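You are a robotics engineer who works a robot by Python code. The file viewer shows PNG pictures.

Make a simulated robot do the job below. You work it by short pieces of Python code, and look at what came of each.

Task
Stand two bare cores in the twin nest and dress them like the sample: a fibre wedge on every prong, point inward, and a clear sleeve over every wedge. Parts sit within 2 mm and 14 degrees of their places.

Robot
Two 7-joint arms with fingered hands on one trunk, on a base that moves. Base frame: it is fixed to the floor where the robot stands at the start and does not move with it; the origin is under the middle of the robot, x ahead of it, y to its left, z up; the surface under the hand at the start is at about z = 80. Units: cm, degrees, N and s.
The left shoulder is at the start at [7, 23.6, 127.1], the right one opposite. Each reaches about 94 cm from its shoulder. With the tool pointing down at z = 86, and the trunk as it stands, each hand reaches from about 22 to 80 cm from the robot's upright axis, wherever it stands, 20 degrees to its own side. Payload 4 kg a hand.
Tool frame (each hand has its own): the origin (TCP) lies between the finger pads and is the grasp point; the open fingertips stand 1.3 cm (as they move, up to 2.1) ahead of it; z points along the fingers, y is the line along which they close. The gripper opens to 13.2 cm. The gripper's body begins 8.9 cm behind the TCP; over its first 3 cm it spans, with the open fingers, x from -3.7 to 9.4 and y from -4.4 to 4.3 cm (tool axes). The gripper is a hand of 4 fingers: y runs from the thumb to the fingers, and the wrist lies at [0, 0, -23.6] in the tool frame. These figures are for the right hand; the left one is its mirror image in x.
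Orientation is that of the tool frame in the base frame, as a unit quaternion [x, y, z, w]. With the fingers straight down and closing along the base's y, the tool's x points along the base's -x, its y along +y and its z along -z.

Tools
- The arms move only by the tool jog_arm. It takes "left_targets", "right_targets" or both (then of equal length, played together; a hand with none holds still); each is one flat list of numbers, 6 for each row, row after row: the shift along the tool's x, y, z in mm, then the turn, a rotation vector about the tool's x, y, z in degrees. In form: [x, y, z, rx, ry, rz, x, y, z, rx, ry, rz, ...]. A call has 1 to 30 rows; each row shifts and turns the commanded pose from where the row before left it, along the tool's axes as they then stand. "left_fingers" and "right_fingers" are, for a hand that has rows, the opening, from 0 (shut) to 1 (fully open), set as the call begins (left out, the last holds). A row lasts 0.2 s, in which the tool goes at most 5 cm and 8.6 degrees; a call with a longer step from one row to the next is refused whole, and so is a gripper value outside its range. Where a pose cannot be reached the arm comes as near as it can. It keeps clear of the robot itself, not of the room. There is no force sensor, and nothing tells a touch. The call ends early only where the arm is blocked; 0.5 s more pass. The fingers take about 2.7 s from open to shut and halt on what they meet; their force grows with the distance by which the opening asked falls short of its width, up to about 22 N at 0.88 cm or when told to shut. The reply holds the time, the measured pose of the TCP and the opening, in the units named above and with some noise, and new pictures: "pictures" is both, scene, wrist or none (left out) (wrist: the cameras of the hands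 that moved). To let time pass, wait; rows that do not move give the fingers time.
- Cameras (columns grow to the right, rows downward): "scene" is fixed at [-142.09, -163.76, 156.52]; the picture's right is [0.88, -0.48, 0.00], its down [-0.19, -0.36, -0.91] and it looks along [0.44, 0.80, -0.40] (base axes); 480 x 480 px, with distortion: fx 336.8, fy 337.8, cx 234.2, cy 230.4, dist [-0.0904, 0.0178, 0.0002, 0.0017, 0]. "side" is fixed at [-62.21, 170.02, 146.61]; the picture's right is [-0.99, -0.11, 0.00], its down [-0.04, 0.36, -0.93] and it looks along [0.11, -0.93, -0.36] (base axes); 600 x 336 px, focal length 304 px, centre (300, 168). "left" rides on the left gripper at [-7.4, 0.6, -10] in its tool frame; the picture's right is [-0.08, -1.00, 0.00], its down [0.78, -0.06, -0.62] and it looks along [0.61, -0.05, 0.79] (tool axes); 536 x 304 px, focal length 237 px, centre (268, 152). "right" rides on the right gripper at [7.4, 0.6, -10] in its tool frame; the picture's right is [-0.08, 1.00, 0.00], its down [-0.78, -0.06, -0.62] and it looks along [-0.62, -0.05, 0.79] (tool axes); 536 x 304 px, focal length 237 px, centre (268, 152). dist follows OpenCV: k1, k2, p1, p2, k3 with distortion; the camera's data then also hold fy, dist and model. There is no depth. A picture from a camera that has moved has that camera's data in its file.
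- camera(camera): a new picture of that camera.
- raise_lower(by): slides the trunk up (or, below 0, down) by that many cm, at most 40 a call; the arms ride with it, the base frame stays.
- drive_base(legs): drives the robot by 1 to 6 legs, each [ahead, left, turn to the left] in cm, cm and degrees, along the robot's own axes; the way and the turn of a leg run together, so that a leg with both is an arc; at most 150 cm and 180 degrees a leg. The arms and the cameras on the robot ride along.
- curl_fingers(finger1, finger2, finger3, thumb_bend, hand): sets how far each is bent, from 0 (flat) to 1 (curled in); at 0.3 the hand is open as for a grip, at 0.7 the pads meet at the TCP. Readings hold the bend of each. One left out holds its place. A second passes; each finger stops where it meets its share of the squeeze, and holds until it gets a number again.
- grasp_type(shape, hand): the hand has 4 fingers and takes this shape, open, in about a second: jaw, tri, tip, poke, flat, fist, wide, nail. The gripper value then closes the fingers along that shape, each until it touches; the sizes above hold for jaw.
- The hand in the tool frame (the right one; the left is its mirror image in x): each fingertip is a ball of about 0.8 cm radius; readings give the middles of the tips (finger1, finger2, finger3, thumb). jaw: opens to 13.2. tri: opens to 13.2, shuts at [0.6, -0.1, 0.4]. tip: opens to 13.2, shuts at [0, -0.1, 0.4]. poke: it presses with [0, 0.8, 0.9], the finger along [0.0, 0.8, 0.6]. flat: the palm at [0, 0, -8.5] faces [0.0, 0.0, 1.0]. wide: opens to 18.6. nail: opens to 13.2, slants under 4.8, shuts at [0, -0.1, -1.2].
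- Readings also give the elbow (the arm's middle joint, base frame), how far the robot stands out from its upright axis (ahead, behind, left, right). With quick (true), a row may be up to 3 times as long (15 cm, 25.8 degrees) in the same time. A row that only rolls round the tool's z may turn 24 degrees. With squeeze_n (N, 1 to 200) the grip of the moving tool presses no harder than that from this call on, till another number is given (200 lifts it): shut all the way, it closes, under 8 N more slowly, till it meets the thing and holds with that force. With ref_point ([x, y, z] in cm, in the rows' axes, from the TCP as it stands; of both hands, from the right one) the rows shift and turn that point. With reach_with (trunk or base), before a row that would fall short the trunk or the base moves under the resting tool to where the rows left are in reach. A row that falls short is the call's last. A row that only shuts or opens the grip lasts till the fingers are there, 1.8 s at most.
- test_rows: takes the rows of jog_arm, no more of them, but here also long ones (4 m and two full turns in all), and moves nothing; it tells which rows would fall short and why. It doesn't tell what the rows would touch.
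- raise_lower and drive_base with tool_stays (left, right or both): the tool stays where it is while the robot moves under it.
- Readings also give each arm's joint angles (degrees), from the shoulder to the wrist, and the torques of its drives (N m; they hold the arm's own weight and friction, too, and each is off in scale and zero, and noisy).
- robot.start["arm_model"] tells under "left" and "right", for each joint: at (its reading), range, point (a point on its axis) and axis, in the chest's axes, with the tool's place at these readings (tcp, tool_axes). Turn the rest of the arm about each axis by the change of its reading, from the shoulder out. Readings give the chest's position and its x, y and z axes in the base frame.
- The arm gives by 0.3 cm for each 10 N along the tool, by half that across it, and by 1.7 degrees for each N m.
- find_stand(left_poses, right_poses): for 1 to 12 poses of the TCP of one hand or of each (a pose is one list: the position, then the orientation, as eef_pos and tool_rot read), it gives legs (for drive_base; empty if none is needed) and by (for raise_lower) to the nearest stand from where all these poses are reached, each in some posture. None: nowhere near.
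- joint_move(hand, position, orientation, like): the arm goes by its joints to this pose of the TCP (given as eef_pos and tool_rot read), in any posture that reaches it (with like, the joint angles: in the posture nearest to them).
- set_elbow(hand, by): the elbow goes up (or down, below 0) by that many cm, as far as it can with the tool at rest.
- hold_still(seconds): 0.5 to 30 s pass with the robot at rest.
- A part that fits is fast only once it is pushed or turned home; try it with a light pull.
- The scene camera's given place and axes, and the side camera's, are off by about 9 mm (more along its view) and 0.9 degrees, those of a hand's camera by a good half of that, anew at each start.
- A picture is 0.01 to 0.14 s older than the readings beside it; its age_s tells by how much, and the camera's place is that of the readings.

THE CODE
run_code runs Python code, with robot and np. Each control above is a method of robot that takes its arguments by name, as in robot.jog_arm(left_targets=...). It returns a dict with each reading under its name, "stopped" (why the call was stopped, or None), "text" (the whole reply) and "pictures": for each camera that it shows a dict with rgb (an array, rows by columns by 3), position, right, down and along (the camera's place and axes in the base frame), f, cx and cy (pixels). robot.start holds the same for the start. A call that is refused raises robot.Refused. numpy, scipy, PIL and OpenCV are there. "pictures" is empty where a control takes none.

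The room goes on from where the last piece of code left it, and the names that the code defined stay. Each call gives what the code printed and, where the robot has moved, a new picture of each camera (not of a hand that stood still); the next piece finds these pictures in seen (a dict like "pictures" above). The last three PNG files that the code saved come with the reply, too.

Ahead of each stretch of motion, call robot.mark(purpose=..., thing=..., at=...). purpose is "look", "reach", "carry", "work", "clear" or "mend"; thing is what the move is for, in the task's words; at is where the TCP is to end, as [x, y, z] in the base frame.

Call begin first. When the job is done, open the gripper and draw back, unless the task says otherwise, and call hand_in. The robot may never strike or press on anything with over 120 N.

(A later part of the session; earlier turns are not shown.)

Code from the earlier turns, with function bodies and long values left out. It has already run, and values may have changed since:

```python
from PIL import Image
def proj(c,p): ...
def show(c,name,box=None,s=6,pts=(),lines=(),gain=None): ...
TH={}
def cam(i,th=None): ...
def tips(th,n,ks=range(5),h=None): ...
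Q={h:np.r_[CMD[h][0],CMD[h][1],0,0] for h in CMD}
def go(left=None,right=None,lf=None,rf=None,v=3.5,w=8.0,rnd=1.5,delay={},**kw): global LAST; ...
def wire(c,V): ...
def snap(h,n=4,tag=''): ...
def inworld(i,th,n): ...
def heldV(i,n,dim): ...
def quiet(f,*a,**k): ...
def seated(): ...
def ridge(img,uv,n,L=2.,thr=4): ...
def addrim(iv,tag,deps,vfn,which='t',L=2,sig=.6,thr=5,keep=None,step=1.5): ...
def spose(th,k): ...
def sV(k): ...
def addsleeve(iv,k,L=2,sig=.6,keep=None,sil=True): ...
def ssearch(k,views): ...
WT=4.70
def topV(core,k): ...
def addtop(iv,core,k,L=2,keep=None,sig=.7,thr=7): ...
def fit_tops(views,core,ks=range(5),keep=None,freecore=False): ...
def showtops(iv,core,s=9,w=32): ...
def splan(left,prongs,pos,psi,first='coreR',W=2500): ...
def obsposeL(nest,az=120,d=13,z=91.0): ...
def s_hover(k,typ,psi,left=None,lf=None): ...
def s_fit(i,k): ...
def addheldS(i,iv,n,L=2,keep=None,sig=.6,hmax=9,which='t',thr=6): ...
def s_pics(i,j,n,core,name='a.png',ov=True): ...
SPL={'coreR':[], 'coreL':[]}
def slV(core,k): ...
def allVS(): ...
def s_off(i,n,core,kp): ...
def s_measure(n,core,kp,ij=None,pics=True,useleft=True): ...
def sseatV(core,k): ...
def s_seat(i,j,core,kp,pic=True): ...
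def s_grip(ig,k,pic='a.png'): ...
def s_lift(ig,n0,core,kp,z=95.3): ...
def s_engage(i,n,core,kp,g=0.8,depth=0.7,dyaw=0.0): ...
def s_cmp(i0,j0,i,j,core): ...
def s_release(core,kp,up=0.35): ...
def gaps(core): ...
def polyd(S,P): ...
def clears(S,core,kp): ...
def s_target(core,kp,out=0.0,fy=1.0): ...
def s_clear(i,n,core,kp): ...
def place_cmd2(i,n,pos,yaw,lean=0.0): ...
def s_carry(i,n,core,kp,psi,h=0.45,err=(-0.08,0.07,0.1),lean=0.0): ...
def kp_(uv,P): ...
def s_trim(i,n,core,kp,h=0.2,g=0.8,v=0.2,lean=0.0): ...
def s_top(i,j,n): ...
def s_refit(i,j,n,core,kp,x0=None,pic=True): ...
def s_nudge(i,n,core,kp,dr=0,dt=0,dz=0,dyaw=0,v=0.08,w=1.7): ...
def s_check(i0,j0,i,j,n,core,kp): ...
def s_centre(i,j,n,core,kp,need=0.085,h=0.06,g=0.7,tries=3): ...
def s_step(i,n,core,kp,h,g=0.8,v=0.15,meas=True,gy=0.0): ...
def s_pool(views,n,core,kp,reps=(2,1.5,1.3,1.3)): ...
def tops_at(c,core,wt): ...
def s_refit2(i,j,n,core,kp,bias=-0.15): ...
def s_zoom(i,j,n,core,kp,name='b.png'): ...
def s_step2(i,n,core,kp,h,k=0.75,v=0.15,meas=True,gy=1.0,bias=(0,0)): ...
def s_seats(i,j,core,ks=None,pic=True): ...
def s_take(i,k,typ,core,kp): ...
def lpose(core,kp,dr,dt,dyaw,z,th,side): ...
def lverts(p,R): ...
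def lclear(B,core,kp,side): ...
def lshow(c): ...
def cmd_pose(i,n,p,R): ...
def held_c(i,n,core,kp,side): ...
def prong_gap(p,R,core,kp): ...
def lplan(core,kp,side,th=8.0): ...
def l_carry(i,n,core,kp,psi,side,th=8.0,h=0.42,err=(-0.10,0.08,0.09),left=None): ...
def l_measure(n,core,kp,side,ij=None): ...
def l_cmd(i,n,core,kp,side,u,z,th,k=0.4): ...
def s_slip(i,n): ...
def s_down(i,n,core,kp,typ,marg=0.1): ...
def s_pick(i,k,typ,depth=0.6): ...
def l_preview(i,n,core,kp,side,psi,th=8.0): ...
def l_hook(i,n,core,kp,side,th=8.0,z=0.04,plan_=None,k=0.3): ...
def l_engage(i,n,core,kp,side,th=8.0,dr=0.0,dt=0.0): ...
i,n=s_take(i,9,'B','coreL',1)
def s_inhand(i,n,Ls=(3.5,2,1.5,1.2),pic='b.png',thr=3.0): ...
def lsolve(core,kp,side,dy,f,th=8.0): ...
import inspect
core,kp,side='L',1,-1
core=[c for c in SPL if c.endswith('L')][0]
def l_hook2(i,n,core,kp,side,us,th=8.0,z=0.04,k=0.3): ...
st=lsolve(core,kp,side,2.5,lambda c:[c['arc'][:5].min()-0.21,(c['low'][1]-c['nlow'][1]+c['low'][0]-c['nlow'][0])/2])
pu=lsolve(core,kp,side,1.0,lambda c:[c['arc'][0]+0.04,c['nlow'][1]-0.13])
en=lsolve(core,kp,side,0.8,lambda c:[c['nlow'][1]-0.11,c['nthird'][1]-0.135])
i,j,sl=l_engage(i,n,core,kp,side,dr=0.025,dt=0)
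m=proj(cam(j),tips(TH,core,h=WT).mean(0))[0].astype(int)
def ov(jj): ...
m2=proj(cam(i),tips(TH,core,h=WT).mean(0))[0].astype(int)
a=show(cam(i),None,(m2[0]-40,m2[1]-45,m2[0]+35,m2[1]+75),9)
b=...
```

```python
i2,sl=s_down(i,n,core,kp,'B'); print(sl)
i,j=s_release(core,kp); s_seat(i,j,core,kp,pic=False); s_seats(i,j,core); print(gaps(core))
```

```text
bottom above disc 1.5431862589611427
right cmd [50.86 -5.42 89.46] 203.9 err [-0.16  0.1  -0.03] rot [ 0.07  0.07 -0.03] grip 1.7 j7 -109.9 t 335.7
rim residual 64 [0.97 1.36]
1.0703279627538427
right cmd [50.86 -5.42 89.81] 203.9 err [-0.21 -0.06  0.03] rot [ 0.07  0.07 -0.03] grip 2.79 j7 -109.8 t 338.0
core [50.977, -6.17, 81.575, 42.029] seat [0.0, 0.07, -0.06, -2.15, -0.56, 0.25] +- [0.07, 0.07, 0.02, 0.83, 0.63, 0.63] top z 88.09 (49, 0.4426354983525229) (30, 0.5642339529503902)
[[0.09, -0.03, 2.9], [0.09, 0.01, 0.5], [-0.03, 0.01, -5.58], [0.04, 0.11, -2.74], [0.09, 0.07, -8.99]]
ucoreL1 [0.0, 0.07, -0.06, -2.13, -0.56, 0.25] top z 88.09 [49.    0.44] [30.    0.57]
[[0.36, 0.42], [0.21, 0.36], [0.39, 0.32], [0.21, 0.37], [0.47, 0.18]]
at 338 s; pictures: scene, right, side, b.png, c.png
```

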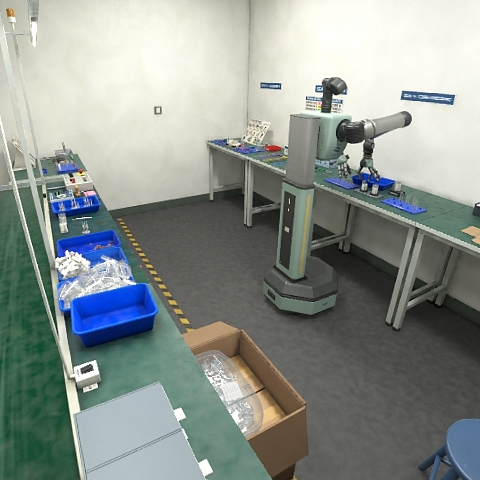

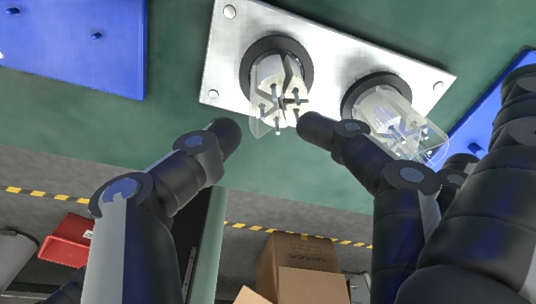

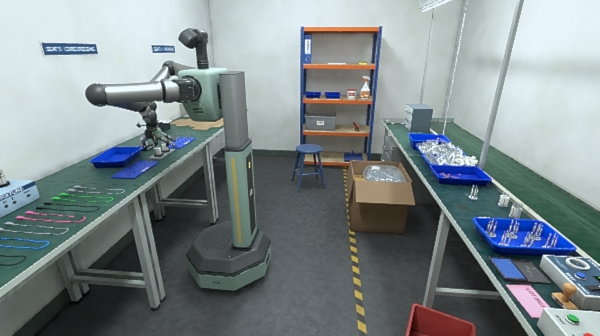

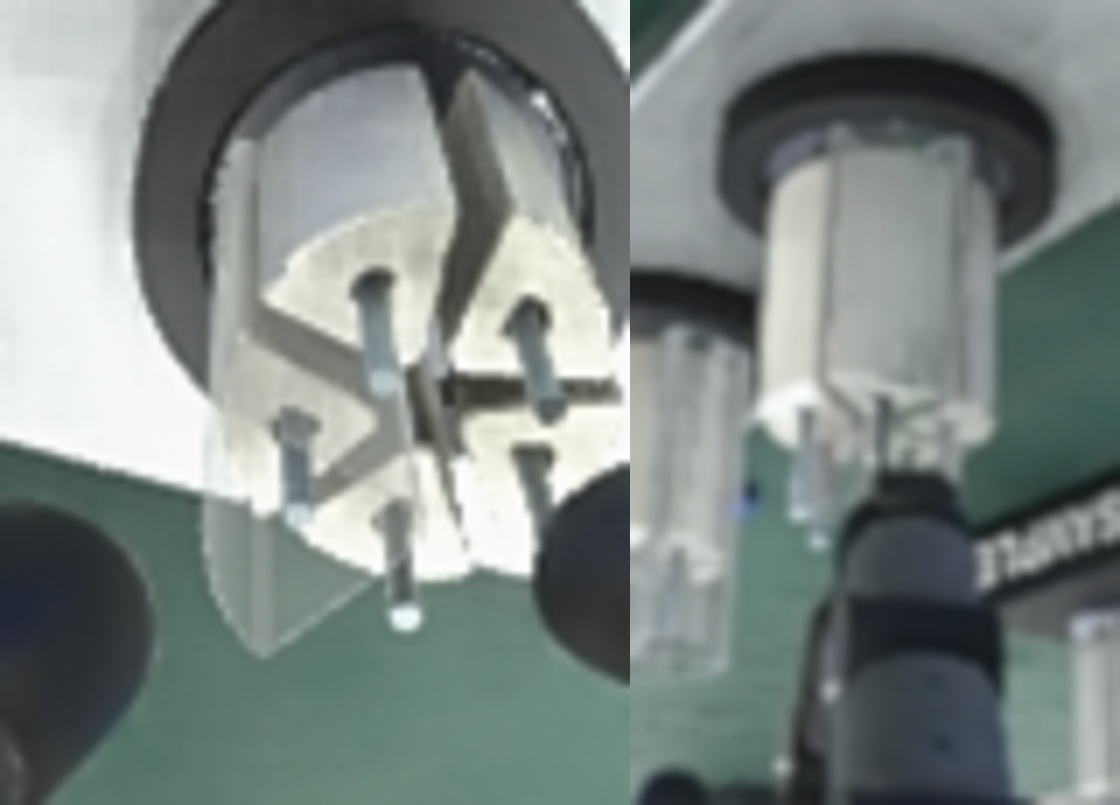

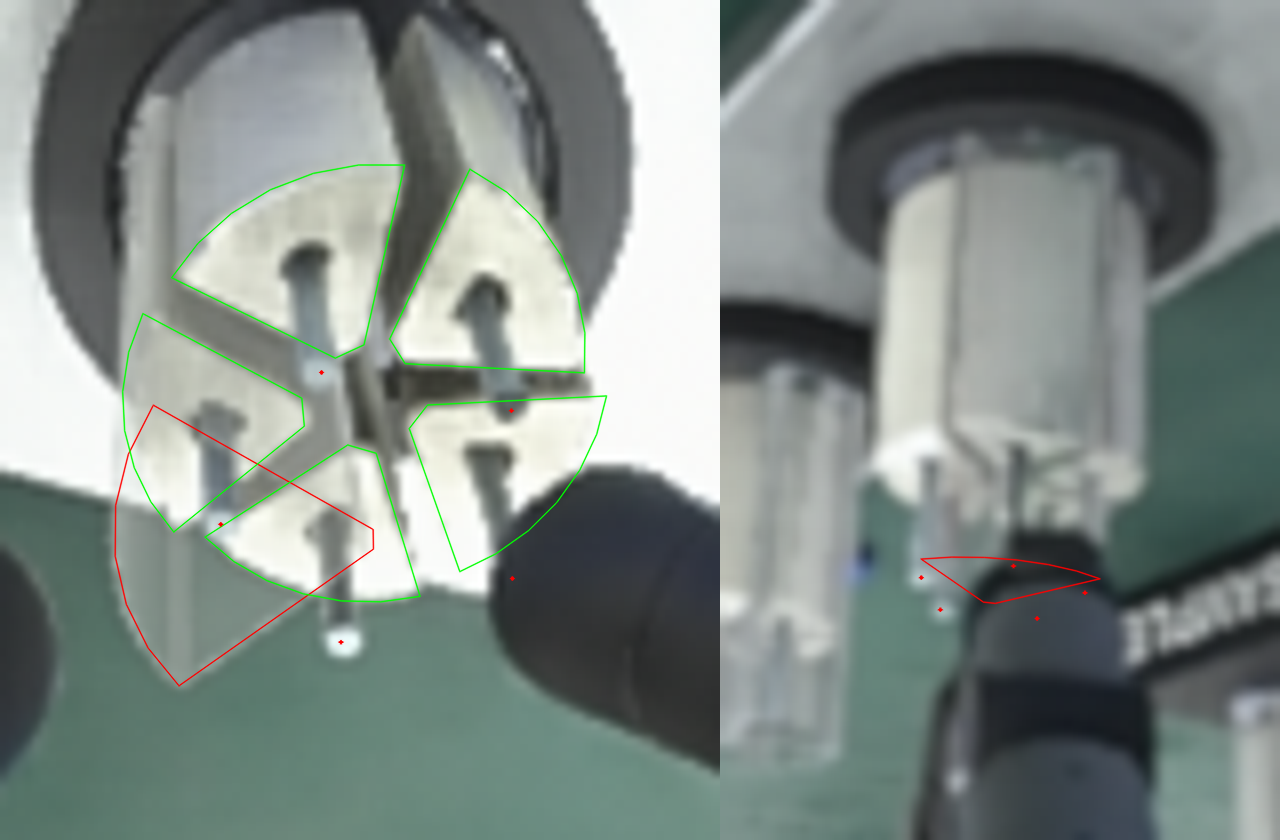

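```python
k,typ,kp,side,psi2=6,'A',2,1,96
i=s_hover(k,typ,143)
```

```text
right cmd [ 56.57 -33.04  89.4 ] 142.8 err [-0.16  0.16 -0.12] rot [0.16 0.06 0.35] grip 2.77 j7 -91.5 t 341.8
s 6 [  56.42  -33.07 -127.84] (39, 0.310847979209946) (106, 0.43866198521826055)
271 right cmd [-0.11  0.21 -0.02] read [0.05 0.05 0.1 ] campl [ 0.17 -0.05 -0.04] rot [0.15 0.03 0.25]
at 342 s; pictures: scene, right, side, a.png
```

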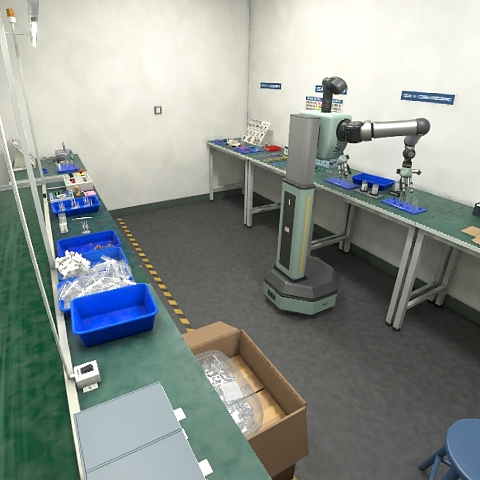

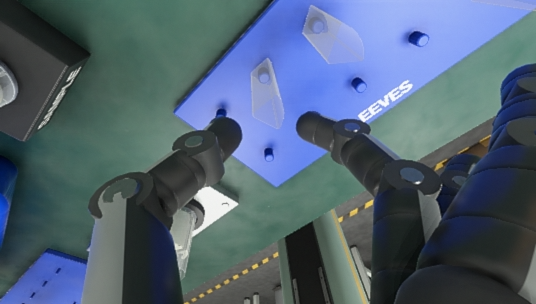

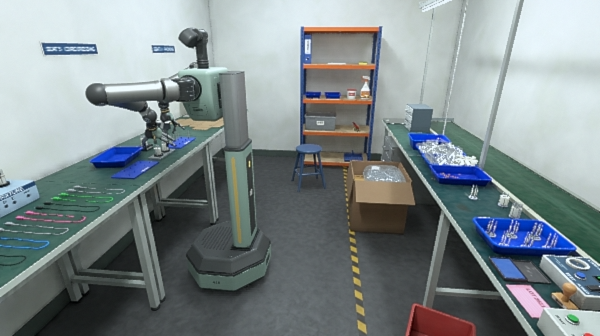

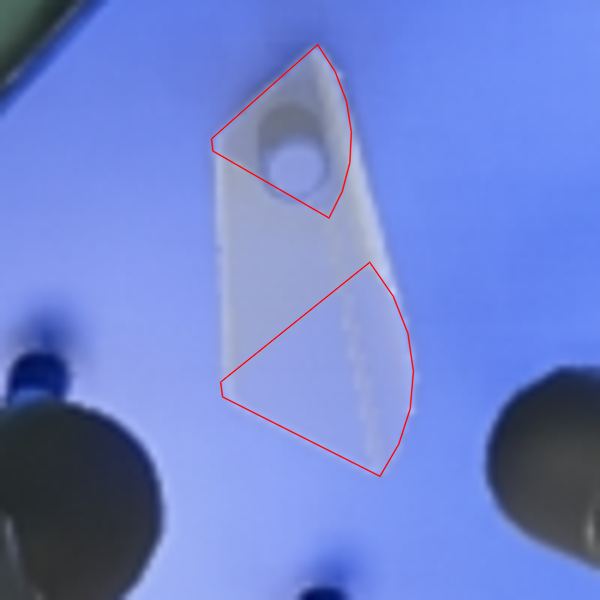

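```python
i,n=s_take(i,k,typ,core,kp); print(n,np.round(TH[n],2))
```

```text
right cmd [ 56.53 -33.13  87.19] 141.9 err [-0.08  0.1  -0.07] rot [0.22 0.22 0.38] grip 2.77 j7 -91.9 t 342.9
right cmd [ 56.53 -33.13  87.19] 141.9 err [-0.06  0.12 -0.04] rot [0.22 0.22 0.38] grip 1.26 j7 -91.8 t 344.2
[-0.02, 1.48, 0.57] [-0.03, -1.71, 0.42] None
272 right cmd [-0.    0.15 -0.02] read [0.06 0.04 0.02] campl [0.17 0.07 0.04] rot [0.29 0.15 0.31]
expected [0.006, -0.3, -6.449, 89.927, -3.962, 0.181]
in hand h37_ [-0.016, -0.339, -6.504, 90.546, -4.104, 0.805] +- [0.018, 0.009, 0.04, 0.523, 0.112, 0.225] (45, 0.3750362291837137) (123, 0.34203427172978307)
right cmd [ 56.53 -33.13  95.3 ] 141.9 err [-0.18 -0.02  0.12] rot [-0.01  0.28 -0.12] grip 1.26 j7 -90.6 t 345.7
in hand h38_ [-0.002, -0.239, -6.512, 90.962, -3.133, 0.378] +- [0.016, 0.009, 0.031, 0.479, 0.103, 0.18] (53, 0.4327102705185759) (118, 0.36330985780871067)
in hand h38_ [-0.021, -0.238, -6.452, 91.01, -3.121, 0.09] +- [0.013, 0.009, 0.004, 0.449, 0.098, 0.129] (55, 0.3172966050827987) (118, 0.4042951808695382)
h38_ [-0.02 -0.24 -6.45 91.01 -3.12  0.09]
at 346 s; pictures: scene, right, side, b.png
```

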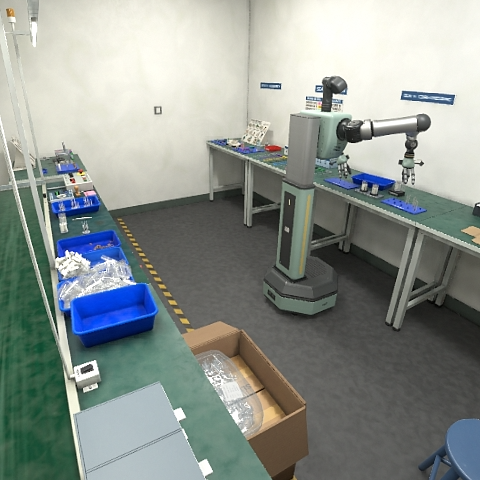

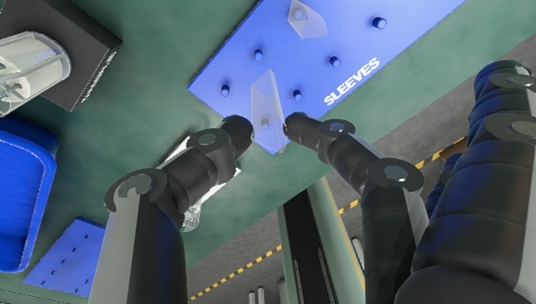

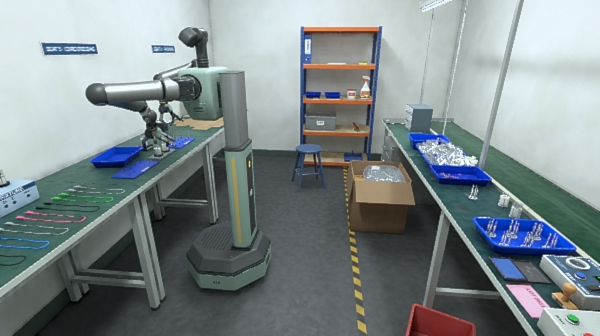

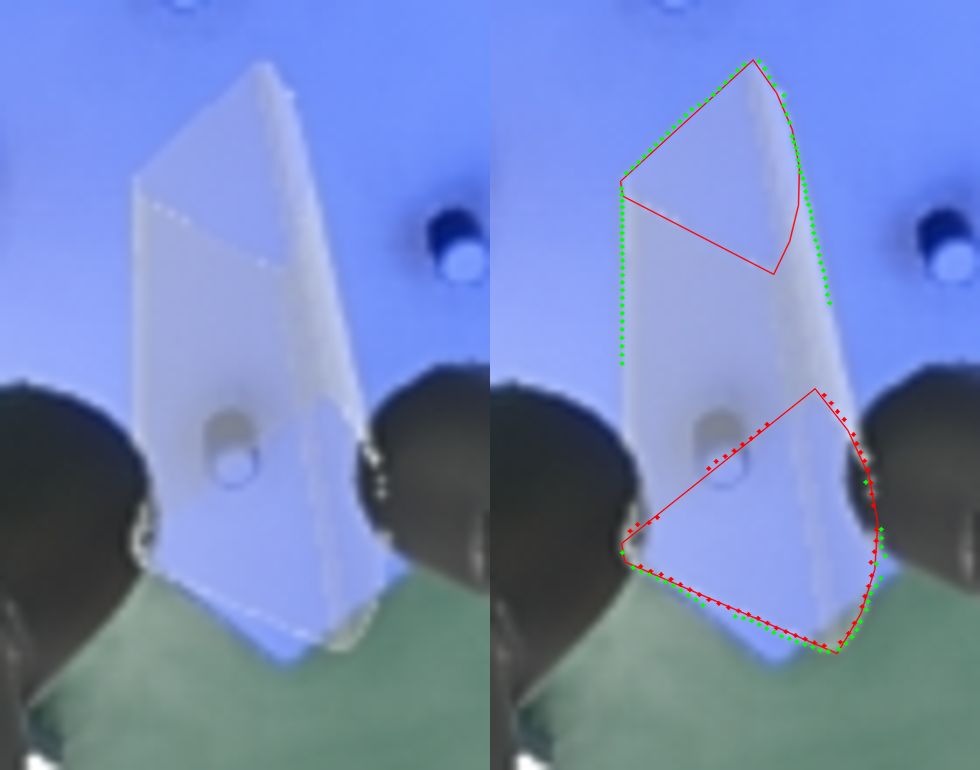

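```python
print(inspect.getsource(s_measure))
j=snap('left')
m=proj(cam(j),tips(TH,core,h=WT).mean(0))[0].astype(int)
def ov2(jj,s=9):
    a=show(cam(jj),None,(m[0]-35,m[1]-65,m[0]+35,m[1]+45),s)
    b=show(cam(jj),None,(m[0]-35,m[1]-65,m[0]+35,m[1]+45),s,lines=[[wire(cam(jj),topV(core,k)(TH))[1] for k in range(5)],[wire(cam(jj),sseatV(core,k)(TH))[1] for k in SPL[core]]],pts=[proj(cam(jj),tips(TH,core))])
    Image.fromarray(np.hstack([a,b])).save('a.png')
ov2(j)
l_preview(i,n,core,kp,side,psi2)
```

```text
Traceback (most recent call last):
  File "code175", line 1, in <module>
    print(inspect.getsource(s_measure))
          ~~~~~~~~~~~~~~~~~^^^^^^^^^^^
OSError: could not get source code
at 346 s; pictures: none, as the robot has not moved
```

```python
j=snap('left')
m=proj(cam(j),tips(TH,core,h=WT).mean(0))[0].astype(int)
def ov2(jj,s=9):
    m=proj(cam(jj),tips(TH,core,h=WT).mean(0))[0].astype(int)
    a=show(cam(jj),None,(m[0]-35,m[1]-65,m[0]+35,m[1]+45),s)
    b=show(cam(jj),None,(m[0]-35,m[1]-65,m[0]+35,m[1]+45),s,lines=[[wire(cam(jj),topV(core,k)(TH))[1] for k in range(5)],[wire(cam(jj),sseatV(core,k)(TH))[1] for k in SPL[core]]],pts=[proj(cam(jj),tips(TH,core))])
    Image.fromarray(np.hstack([a,b])).save('a.png')
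ov2(j)
l_preview(i,n,core,kp,side,psi2)
```

```text
[-0.03  0.01 -5.58] [50.98 -6.17 81.58 42.03]
[ 0.03  0.07 -1.68] [-0.13 -0.07 -0.84]
{'low': [0.1, 0.19], 'arc': [0.21, 0.22, 0.23, 0.23, 0.24, 0.24, 0.25], 'third': [0.06, -0.04], 'nlow': [0.22, 0.2], 'nthird': None, 'zlow': -0.13, 'zthird': 0.12}
prong 0.16
{'low': [0.06, 0.18], 'arc': [-0.0, 0.02, 0.06, 0.09, 0.12, 0.15, 0.19], 'third': [0.27, 0.15], 'nlow': [0.25, 0.21], 'nthird': None, 'zlow': -0.13, 'zthird': 0.12}
prong 0.36
[49.71 -6.91 92.55 94.49  2.06 -6.36] every row is in reach
at 346 s; pictures: scene, side, a.png
```

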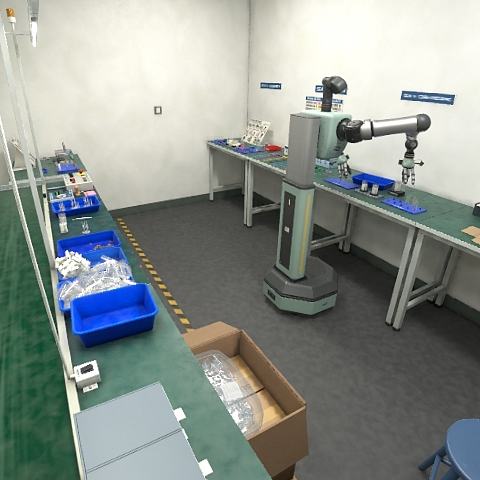

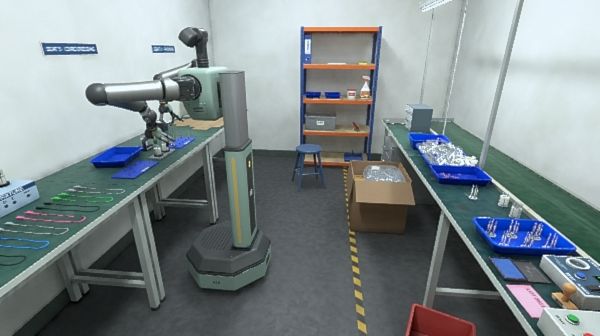

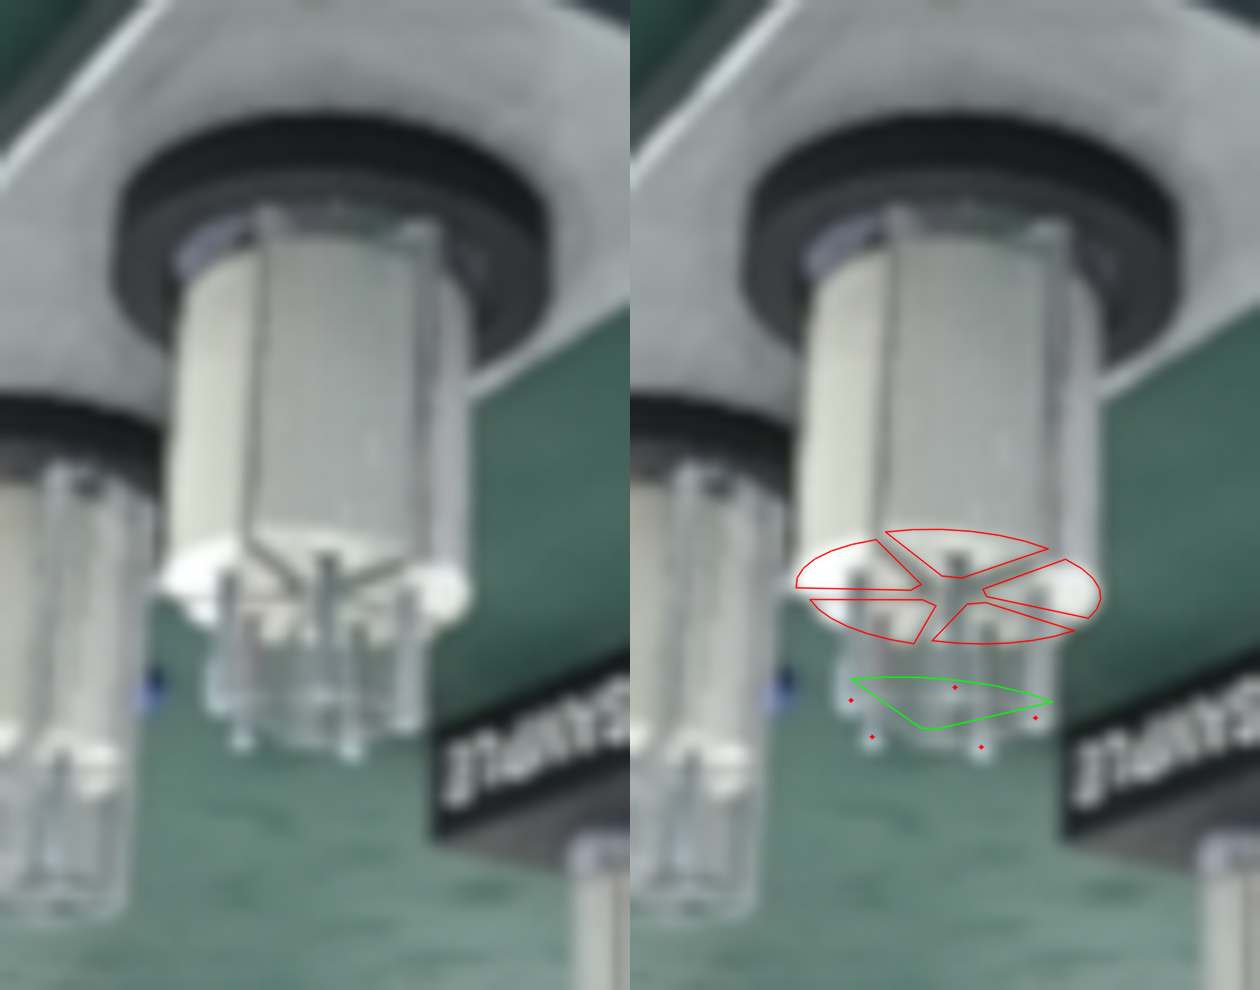

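```python
robot.mark(purpose='carry',thing='clear sleeve',at=[49.9,-6.4,89.6])
ij=l_carry(i,n,core,kp,psi2,side,err=(-0.12,0.08,0.05)); i,j=l_measure(n,core,kp,side,ij); print(gaps(core))
```

```text
right cmd [49.54 -7.17 93.05] 93.7 err [-0.15  0.08 -0.09] rot [0.07 0.04 0.25] grip 1.26 j7 -3.6 t 349.9
off [-0.092, -0.001, 0.354] rt [0.092, -0.01] yaw 2.8 tilt [6.9, -4.5] | hand [-0.02, -0.23, -6.45, 90.83, -3.03, -0.01] core [50.978, -6.168, 81.57, 42.712] top [-0.02, 0.01, -5.38]
off [-0.09, 0.003, 0.349] rt [0.089, -0.014] yaw 2.7 tilt [6.9, -4.6] | hand [-0.02, -0.23, -6.45, 90.83, -3.03, -0.01] core [50.981, -6.166, 81.567, 42.952] top [-0.01, 0.02, -5.56]
pose r,t [ 0.03 -0.  ] z 0.35 err [-0.14  0.12 -0.03] rim [64.    0.24]
{'low': [0.04, 0.11], 'arc': [0.17, 0.19, 0.21, 0.23, 0.25, 0.26, 0.27], 'third': [0.12, 0.05], 'nlow': [0.24, 0.24], 'nthird': None, 'zlow': 0.18, 'zthird': 0.43}
[[0.4, 0.41], [0.18, 0.33], [0.36, 0.29], [0.23, 0.38], [0.42, 0.18]]
at 350 s; pictures: scene, right, side, a.png, b.png
```

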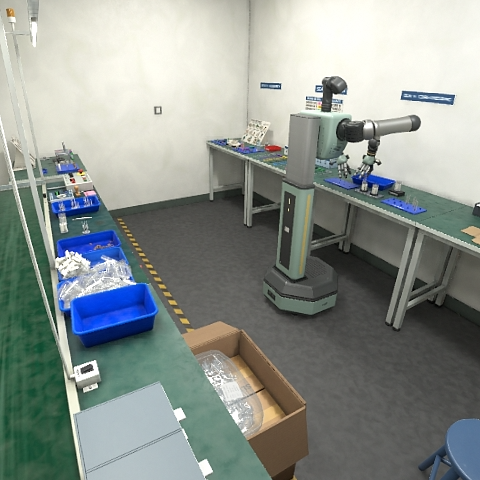

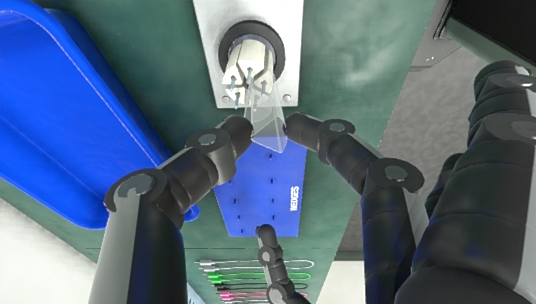

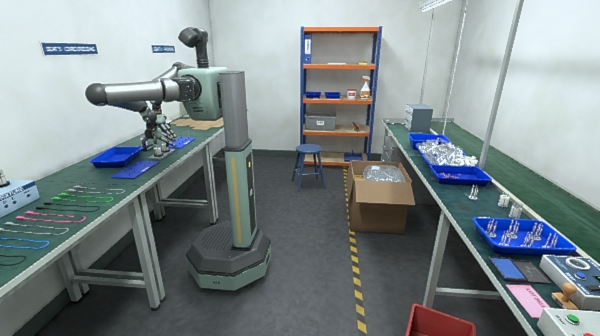

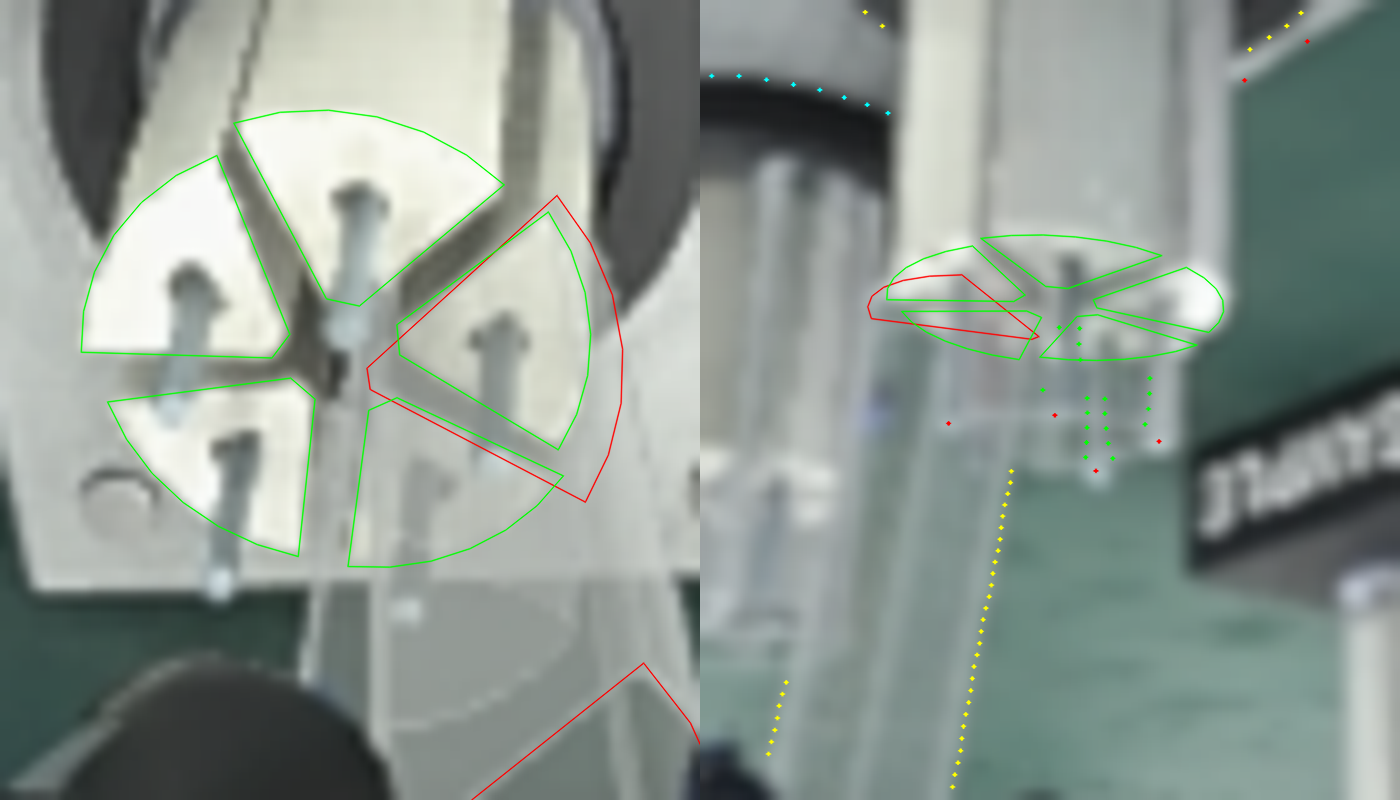

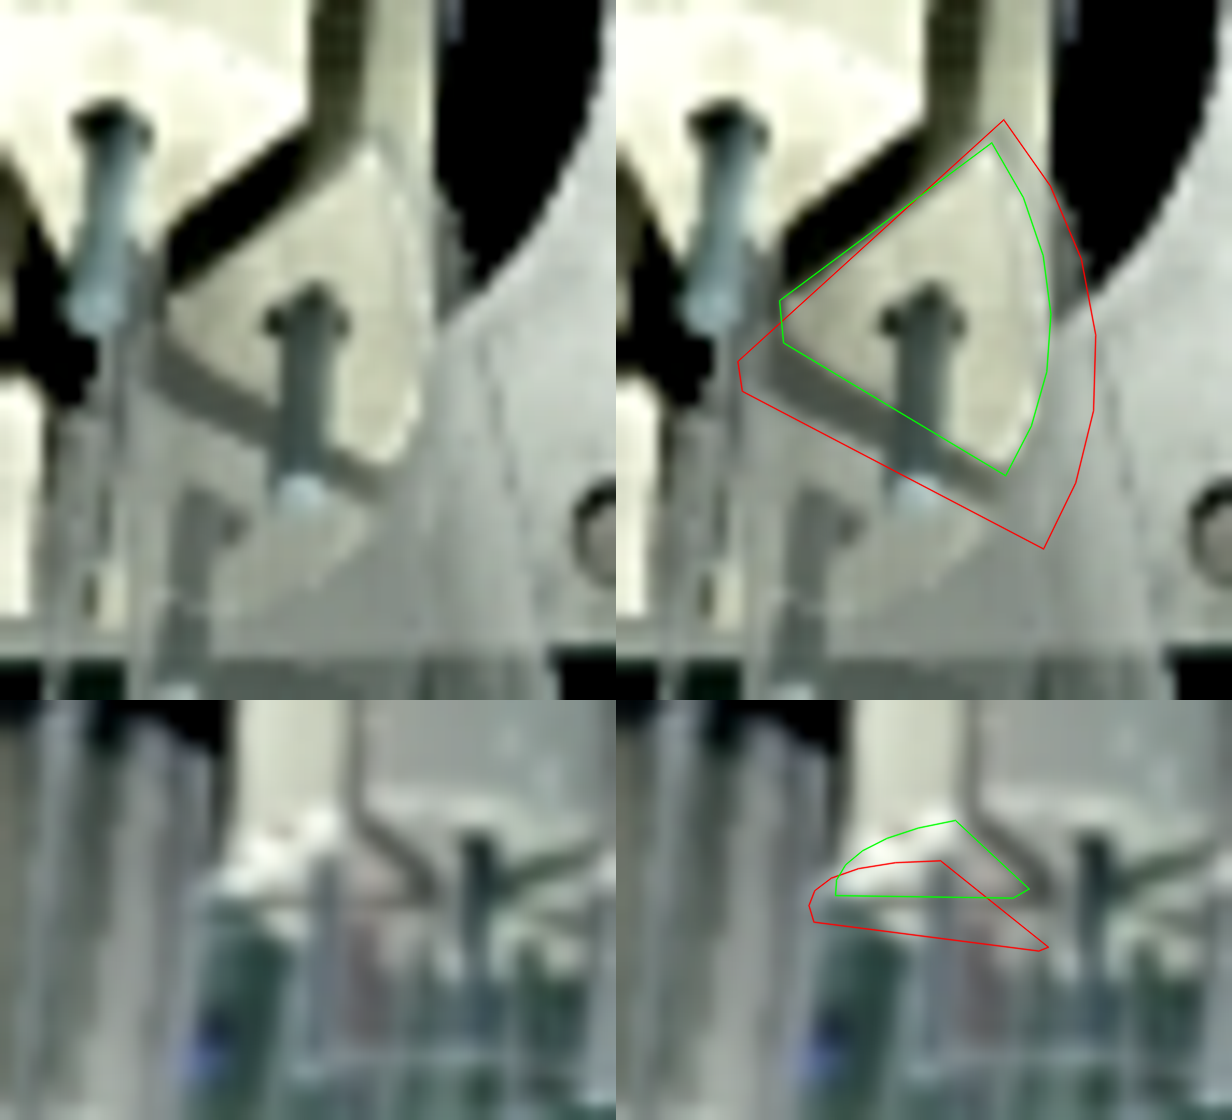

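```python
st,en=lplan(core,kp,side); print(np.round(st,3),np.round(en,3))
en=(en[0]-0.02,en[1],en[2])
i,j=l_hook(i,n,core,kp,side,z=0.04,plan_=(st,en)); print(gaps(core))
```

```text
[ 0.05  0.08 -1.67] [-0.13 -0.06 -0.83]
right cmd [49.72 -7.06 92.69] 95.3 err [-0.23  0.03 -0.02] rot [ 0.1  -0.11 -0.07] grip 1.27 j7 -5.3 t 351.6
off [0.072, -0.025, 0.005] rt [-0.068, 0.033] yaw 2.1 tilt [6.7, -4.6] | hand [-0.03, -0.23, -6.45, 90.75, -2.97, -0.01] core [50.998, -6.143, 81.566, 42.804] top [-0.0, 0.0, -3.1]
off [0.07, -0.034, 0.017] rt [-0.066, 0.042] yaw 1.5 tilt [6.7, -4.6] | hand [-0.03, -0.23, -6.45, 90.75, -2.97, -0.01] core [51.0, -6.136, 81.565, 42.95] top [-0.01, -0.0, -2.57]
pose r,t [-0.12  0.04] z 0.02 err [-0.15  0.04 -0.  ] rim [65.    0.18]
{'low': [0.2, 0.23], 'arc': [0.07, 0.07, 0.06, 0.07, 0.07, 0.07, 0.08], 'third': [0.15, 0.12], 'nlow': [0.14, 0.1], 'nthird': None, 'zlow': -0.15, 'zthird': 0.1}
[[0.38, 0.38], [0.29, 0.36], [0.33, 0.34], [0.23, 0.37], [0.42, 0.2]]
at 352 s; pictures: scene, right, side, a.png, b.png
```

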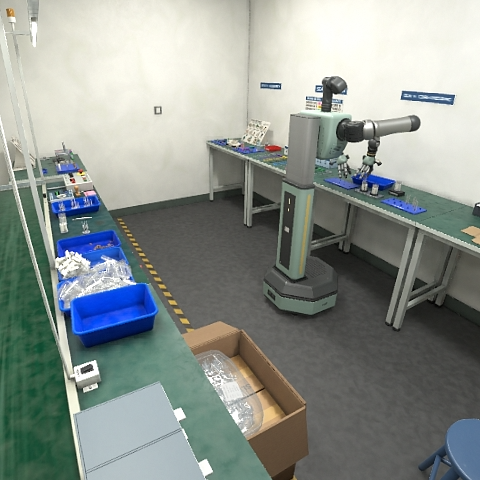

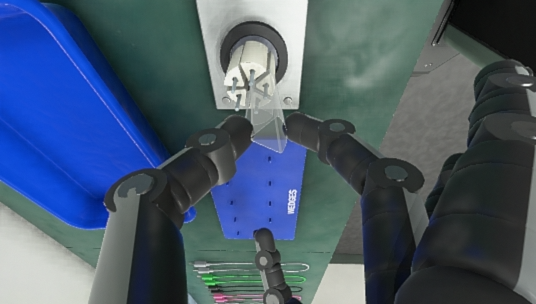

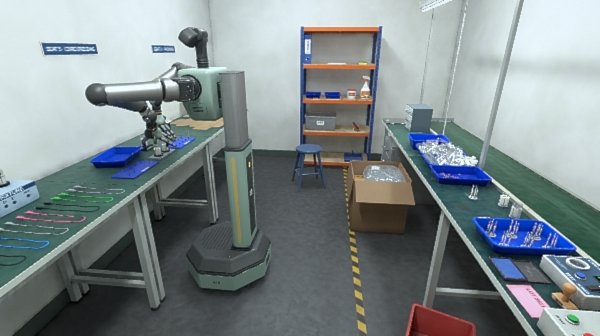

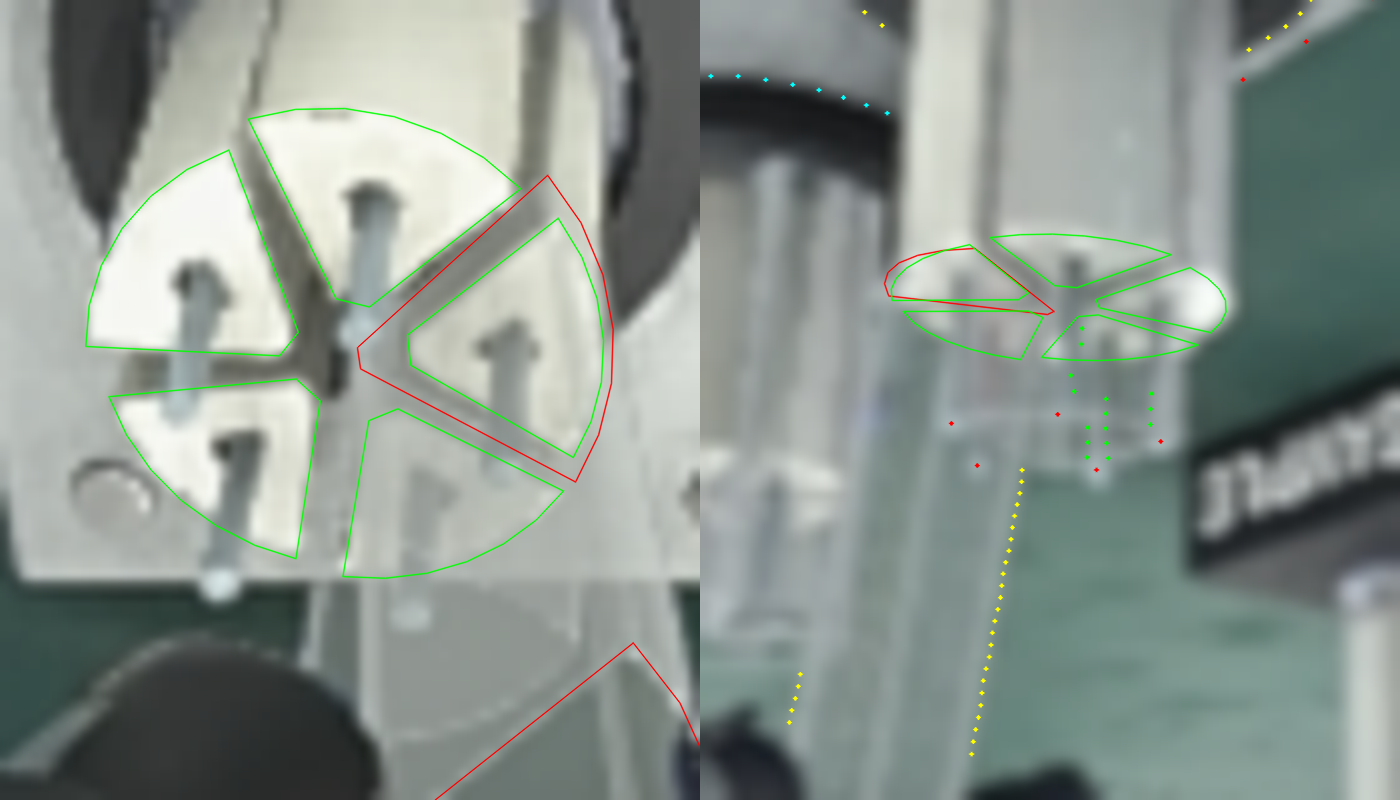

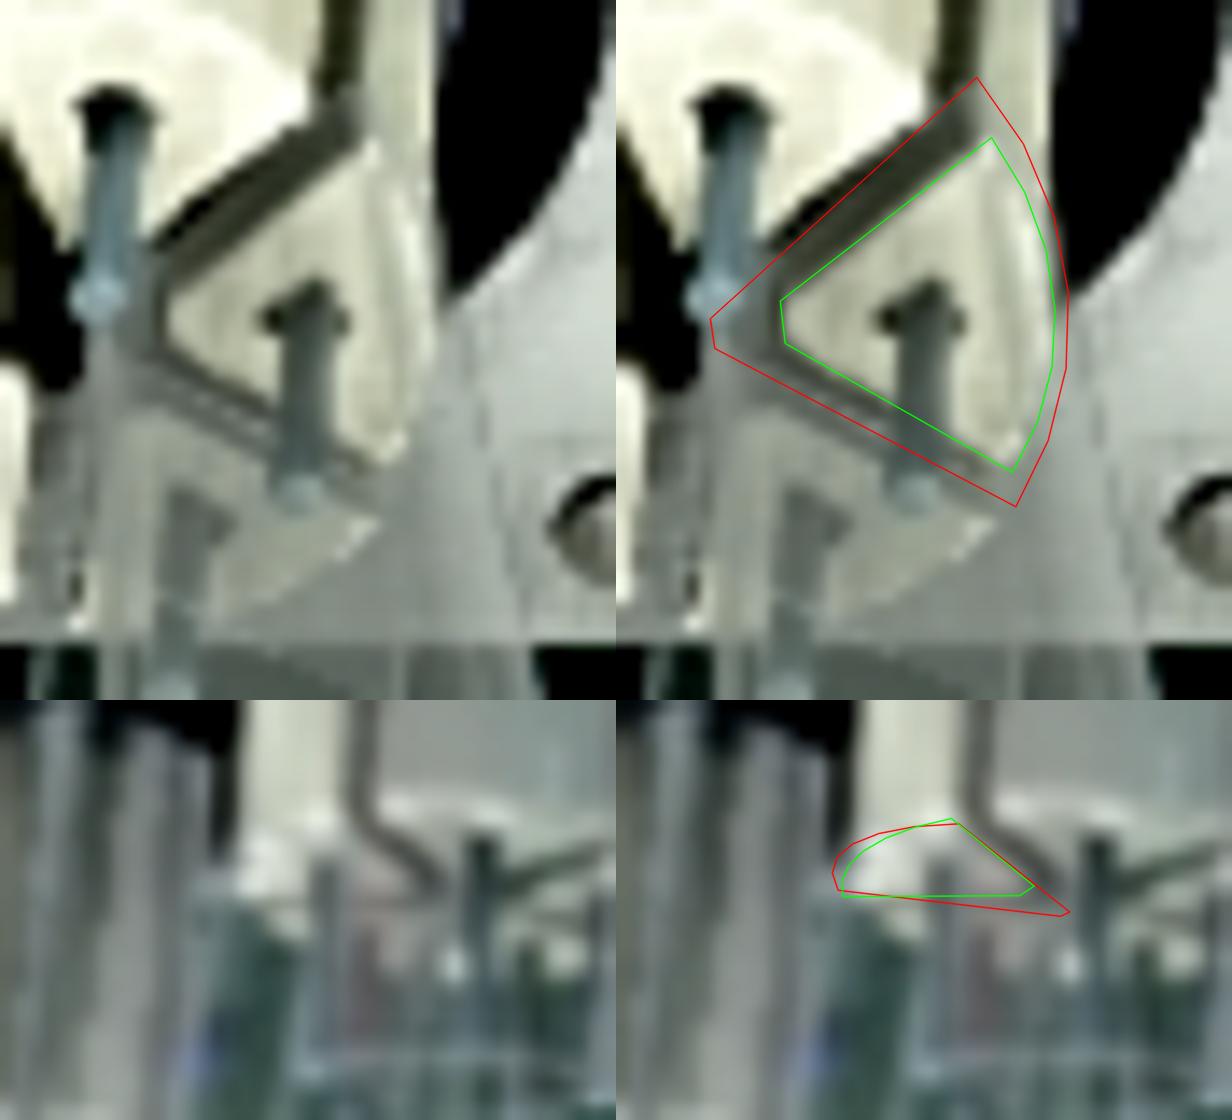

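```python
i,j,sl=l_engage(i,n,core,kp,side,dr=0.04,dt=-0.04); print(sl)
```

```text
right cmd [50.09 -6.29 91.7 ] 96.3 err [-0.14  0.01  0.06] rot [-0.22  0.03 -0.09] grip 1.27 j7 -6.2 t 353.6
rim residual 59 [0.14 0.41]
0.2116808432331047
at 355 s; pictures: scene, right, side, c.png
```

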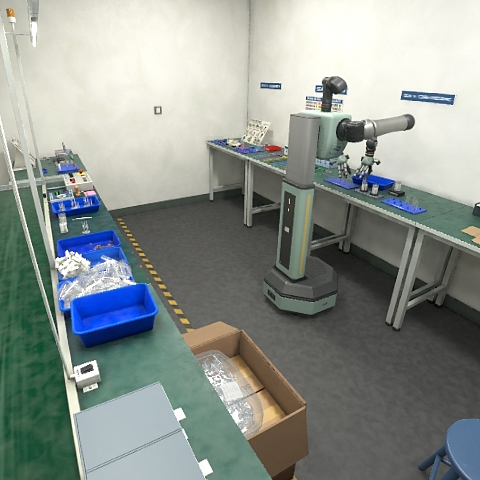

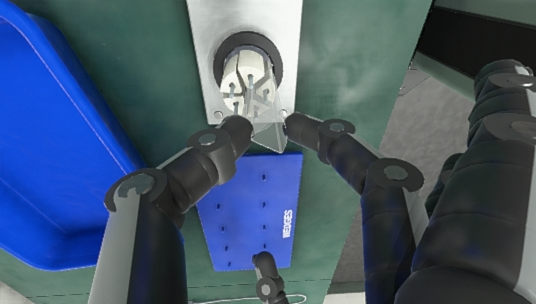

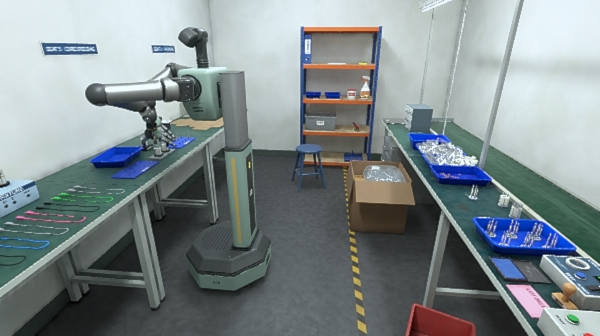

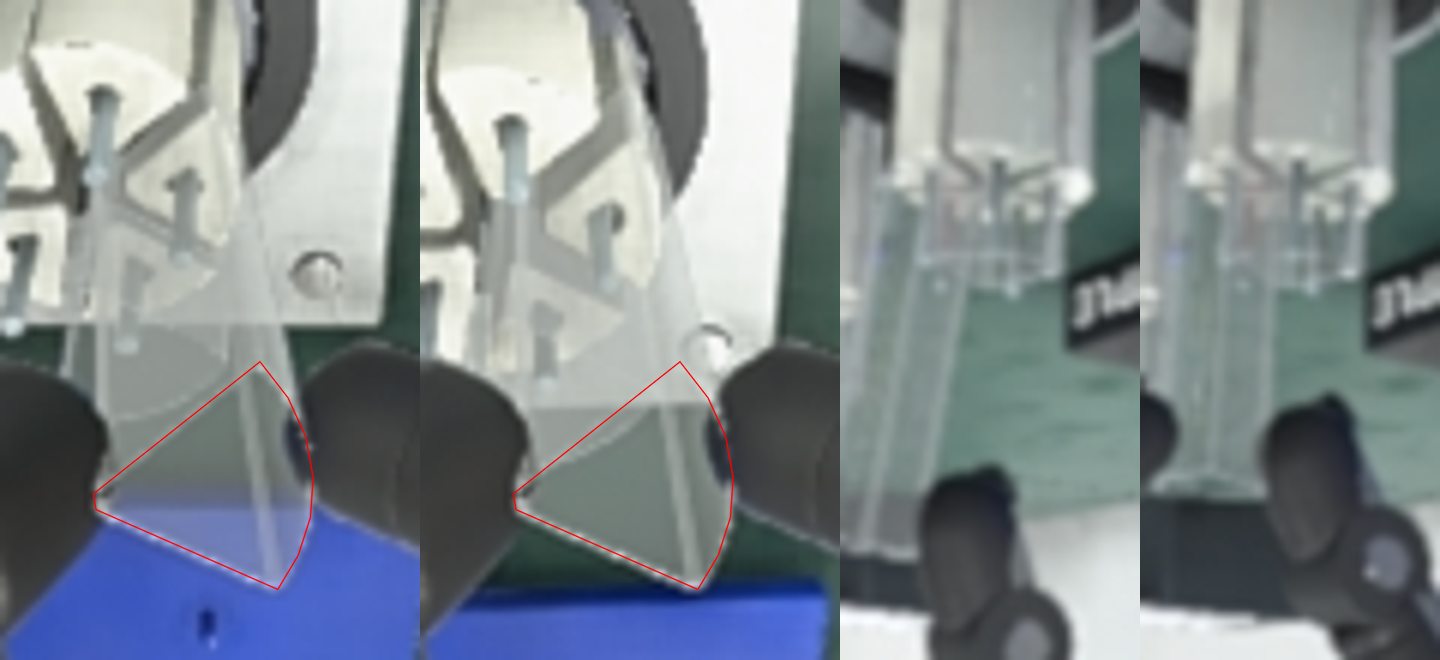

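```python
i2,sl=s_down(i,n,core,kp,typ); print(sl)
i,j=s_release(core,kp); s_seat(i,j,core,kp,pic=False); s_seats(i,j,core); print(gaps(core))
```

```text
bottom above disc 1.8866879336047049
right cmd [50.09 -6.29 89.87] 96.3 err [-0.19  0.13 -0.05] rot [-0.29 -0.05 -0.09] grip 1.27 j7 -6.9 t 356.3
rim residual 59 [0.17 0.45]
0.3282116622650807
right cmd [50.09 -6.29 90.22] 96.3 err [-0.11  0.06 -0.05] rot [-0.13 -0.05 -0.09] grip 2.9 j7 -6.9 t 358.7
core [51.012, -6.158, 81.565, 43.289] seat [-0.03, -0.04, 0.09, -0.63, -0.29, -0.26] +- [0.07, 0.07, 0.01, 0.9, 0.64, 0.61] top z 88.23 (39, 0.6012404502885356) (29, 0.26081125344061107)
[[0.07, -0.03, 0.85], [0.1, -0.02, 2.55], [0.04, 0.0, -2.11], [0.02, 0.05, -2.9], [0.08, 0.01, -9.4]]
ucoreL1 [0.05, -0.01, 0.1, -0.81, -0.22, -0.42] top z 88.23 [40.   0.3] [33.    0.14]
ucoreL2 [0.02, -0.05, 0.1, 5.38, -0.21, 0.04] top z 88.23 [42.    0.47] [28.    0.28]
[[0.39, 0.35], [0.29, 0.4], [0.32, 0.34], [0.2, 0.35], [0.47, 0.22]]
at 359 s; pictures: scene, right, side, b.png, c.png
```

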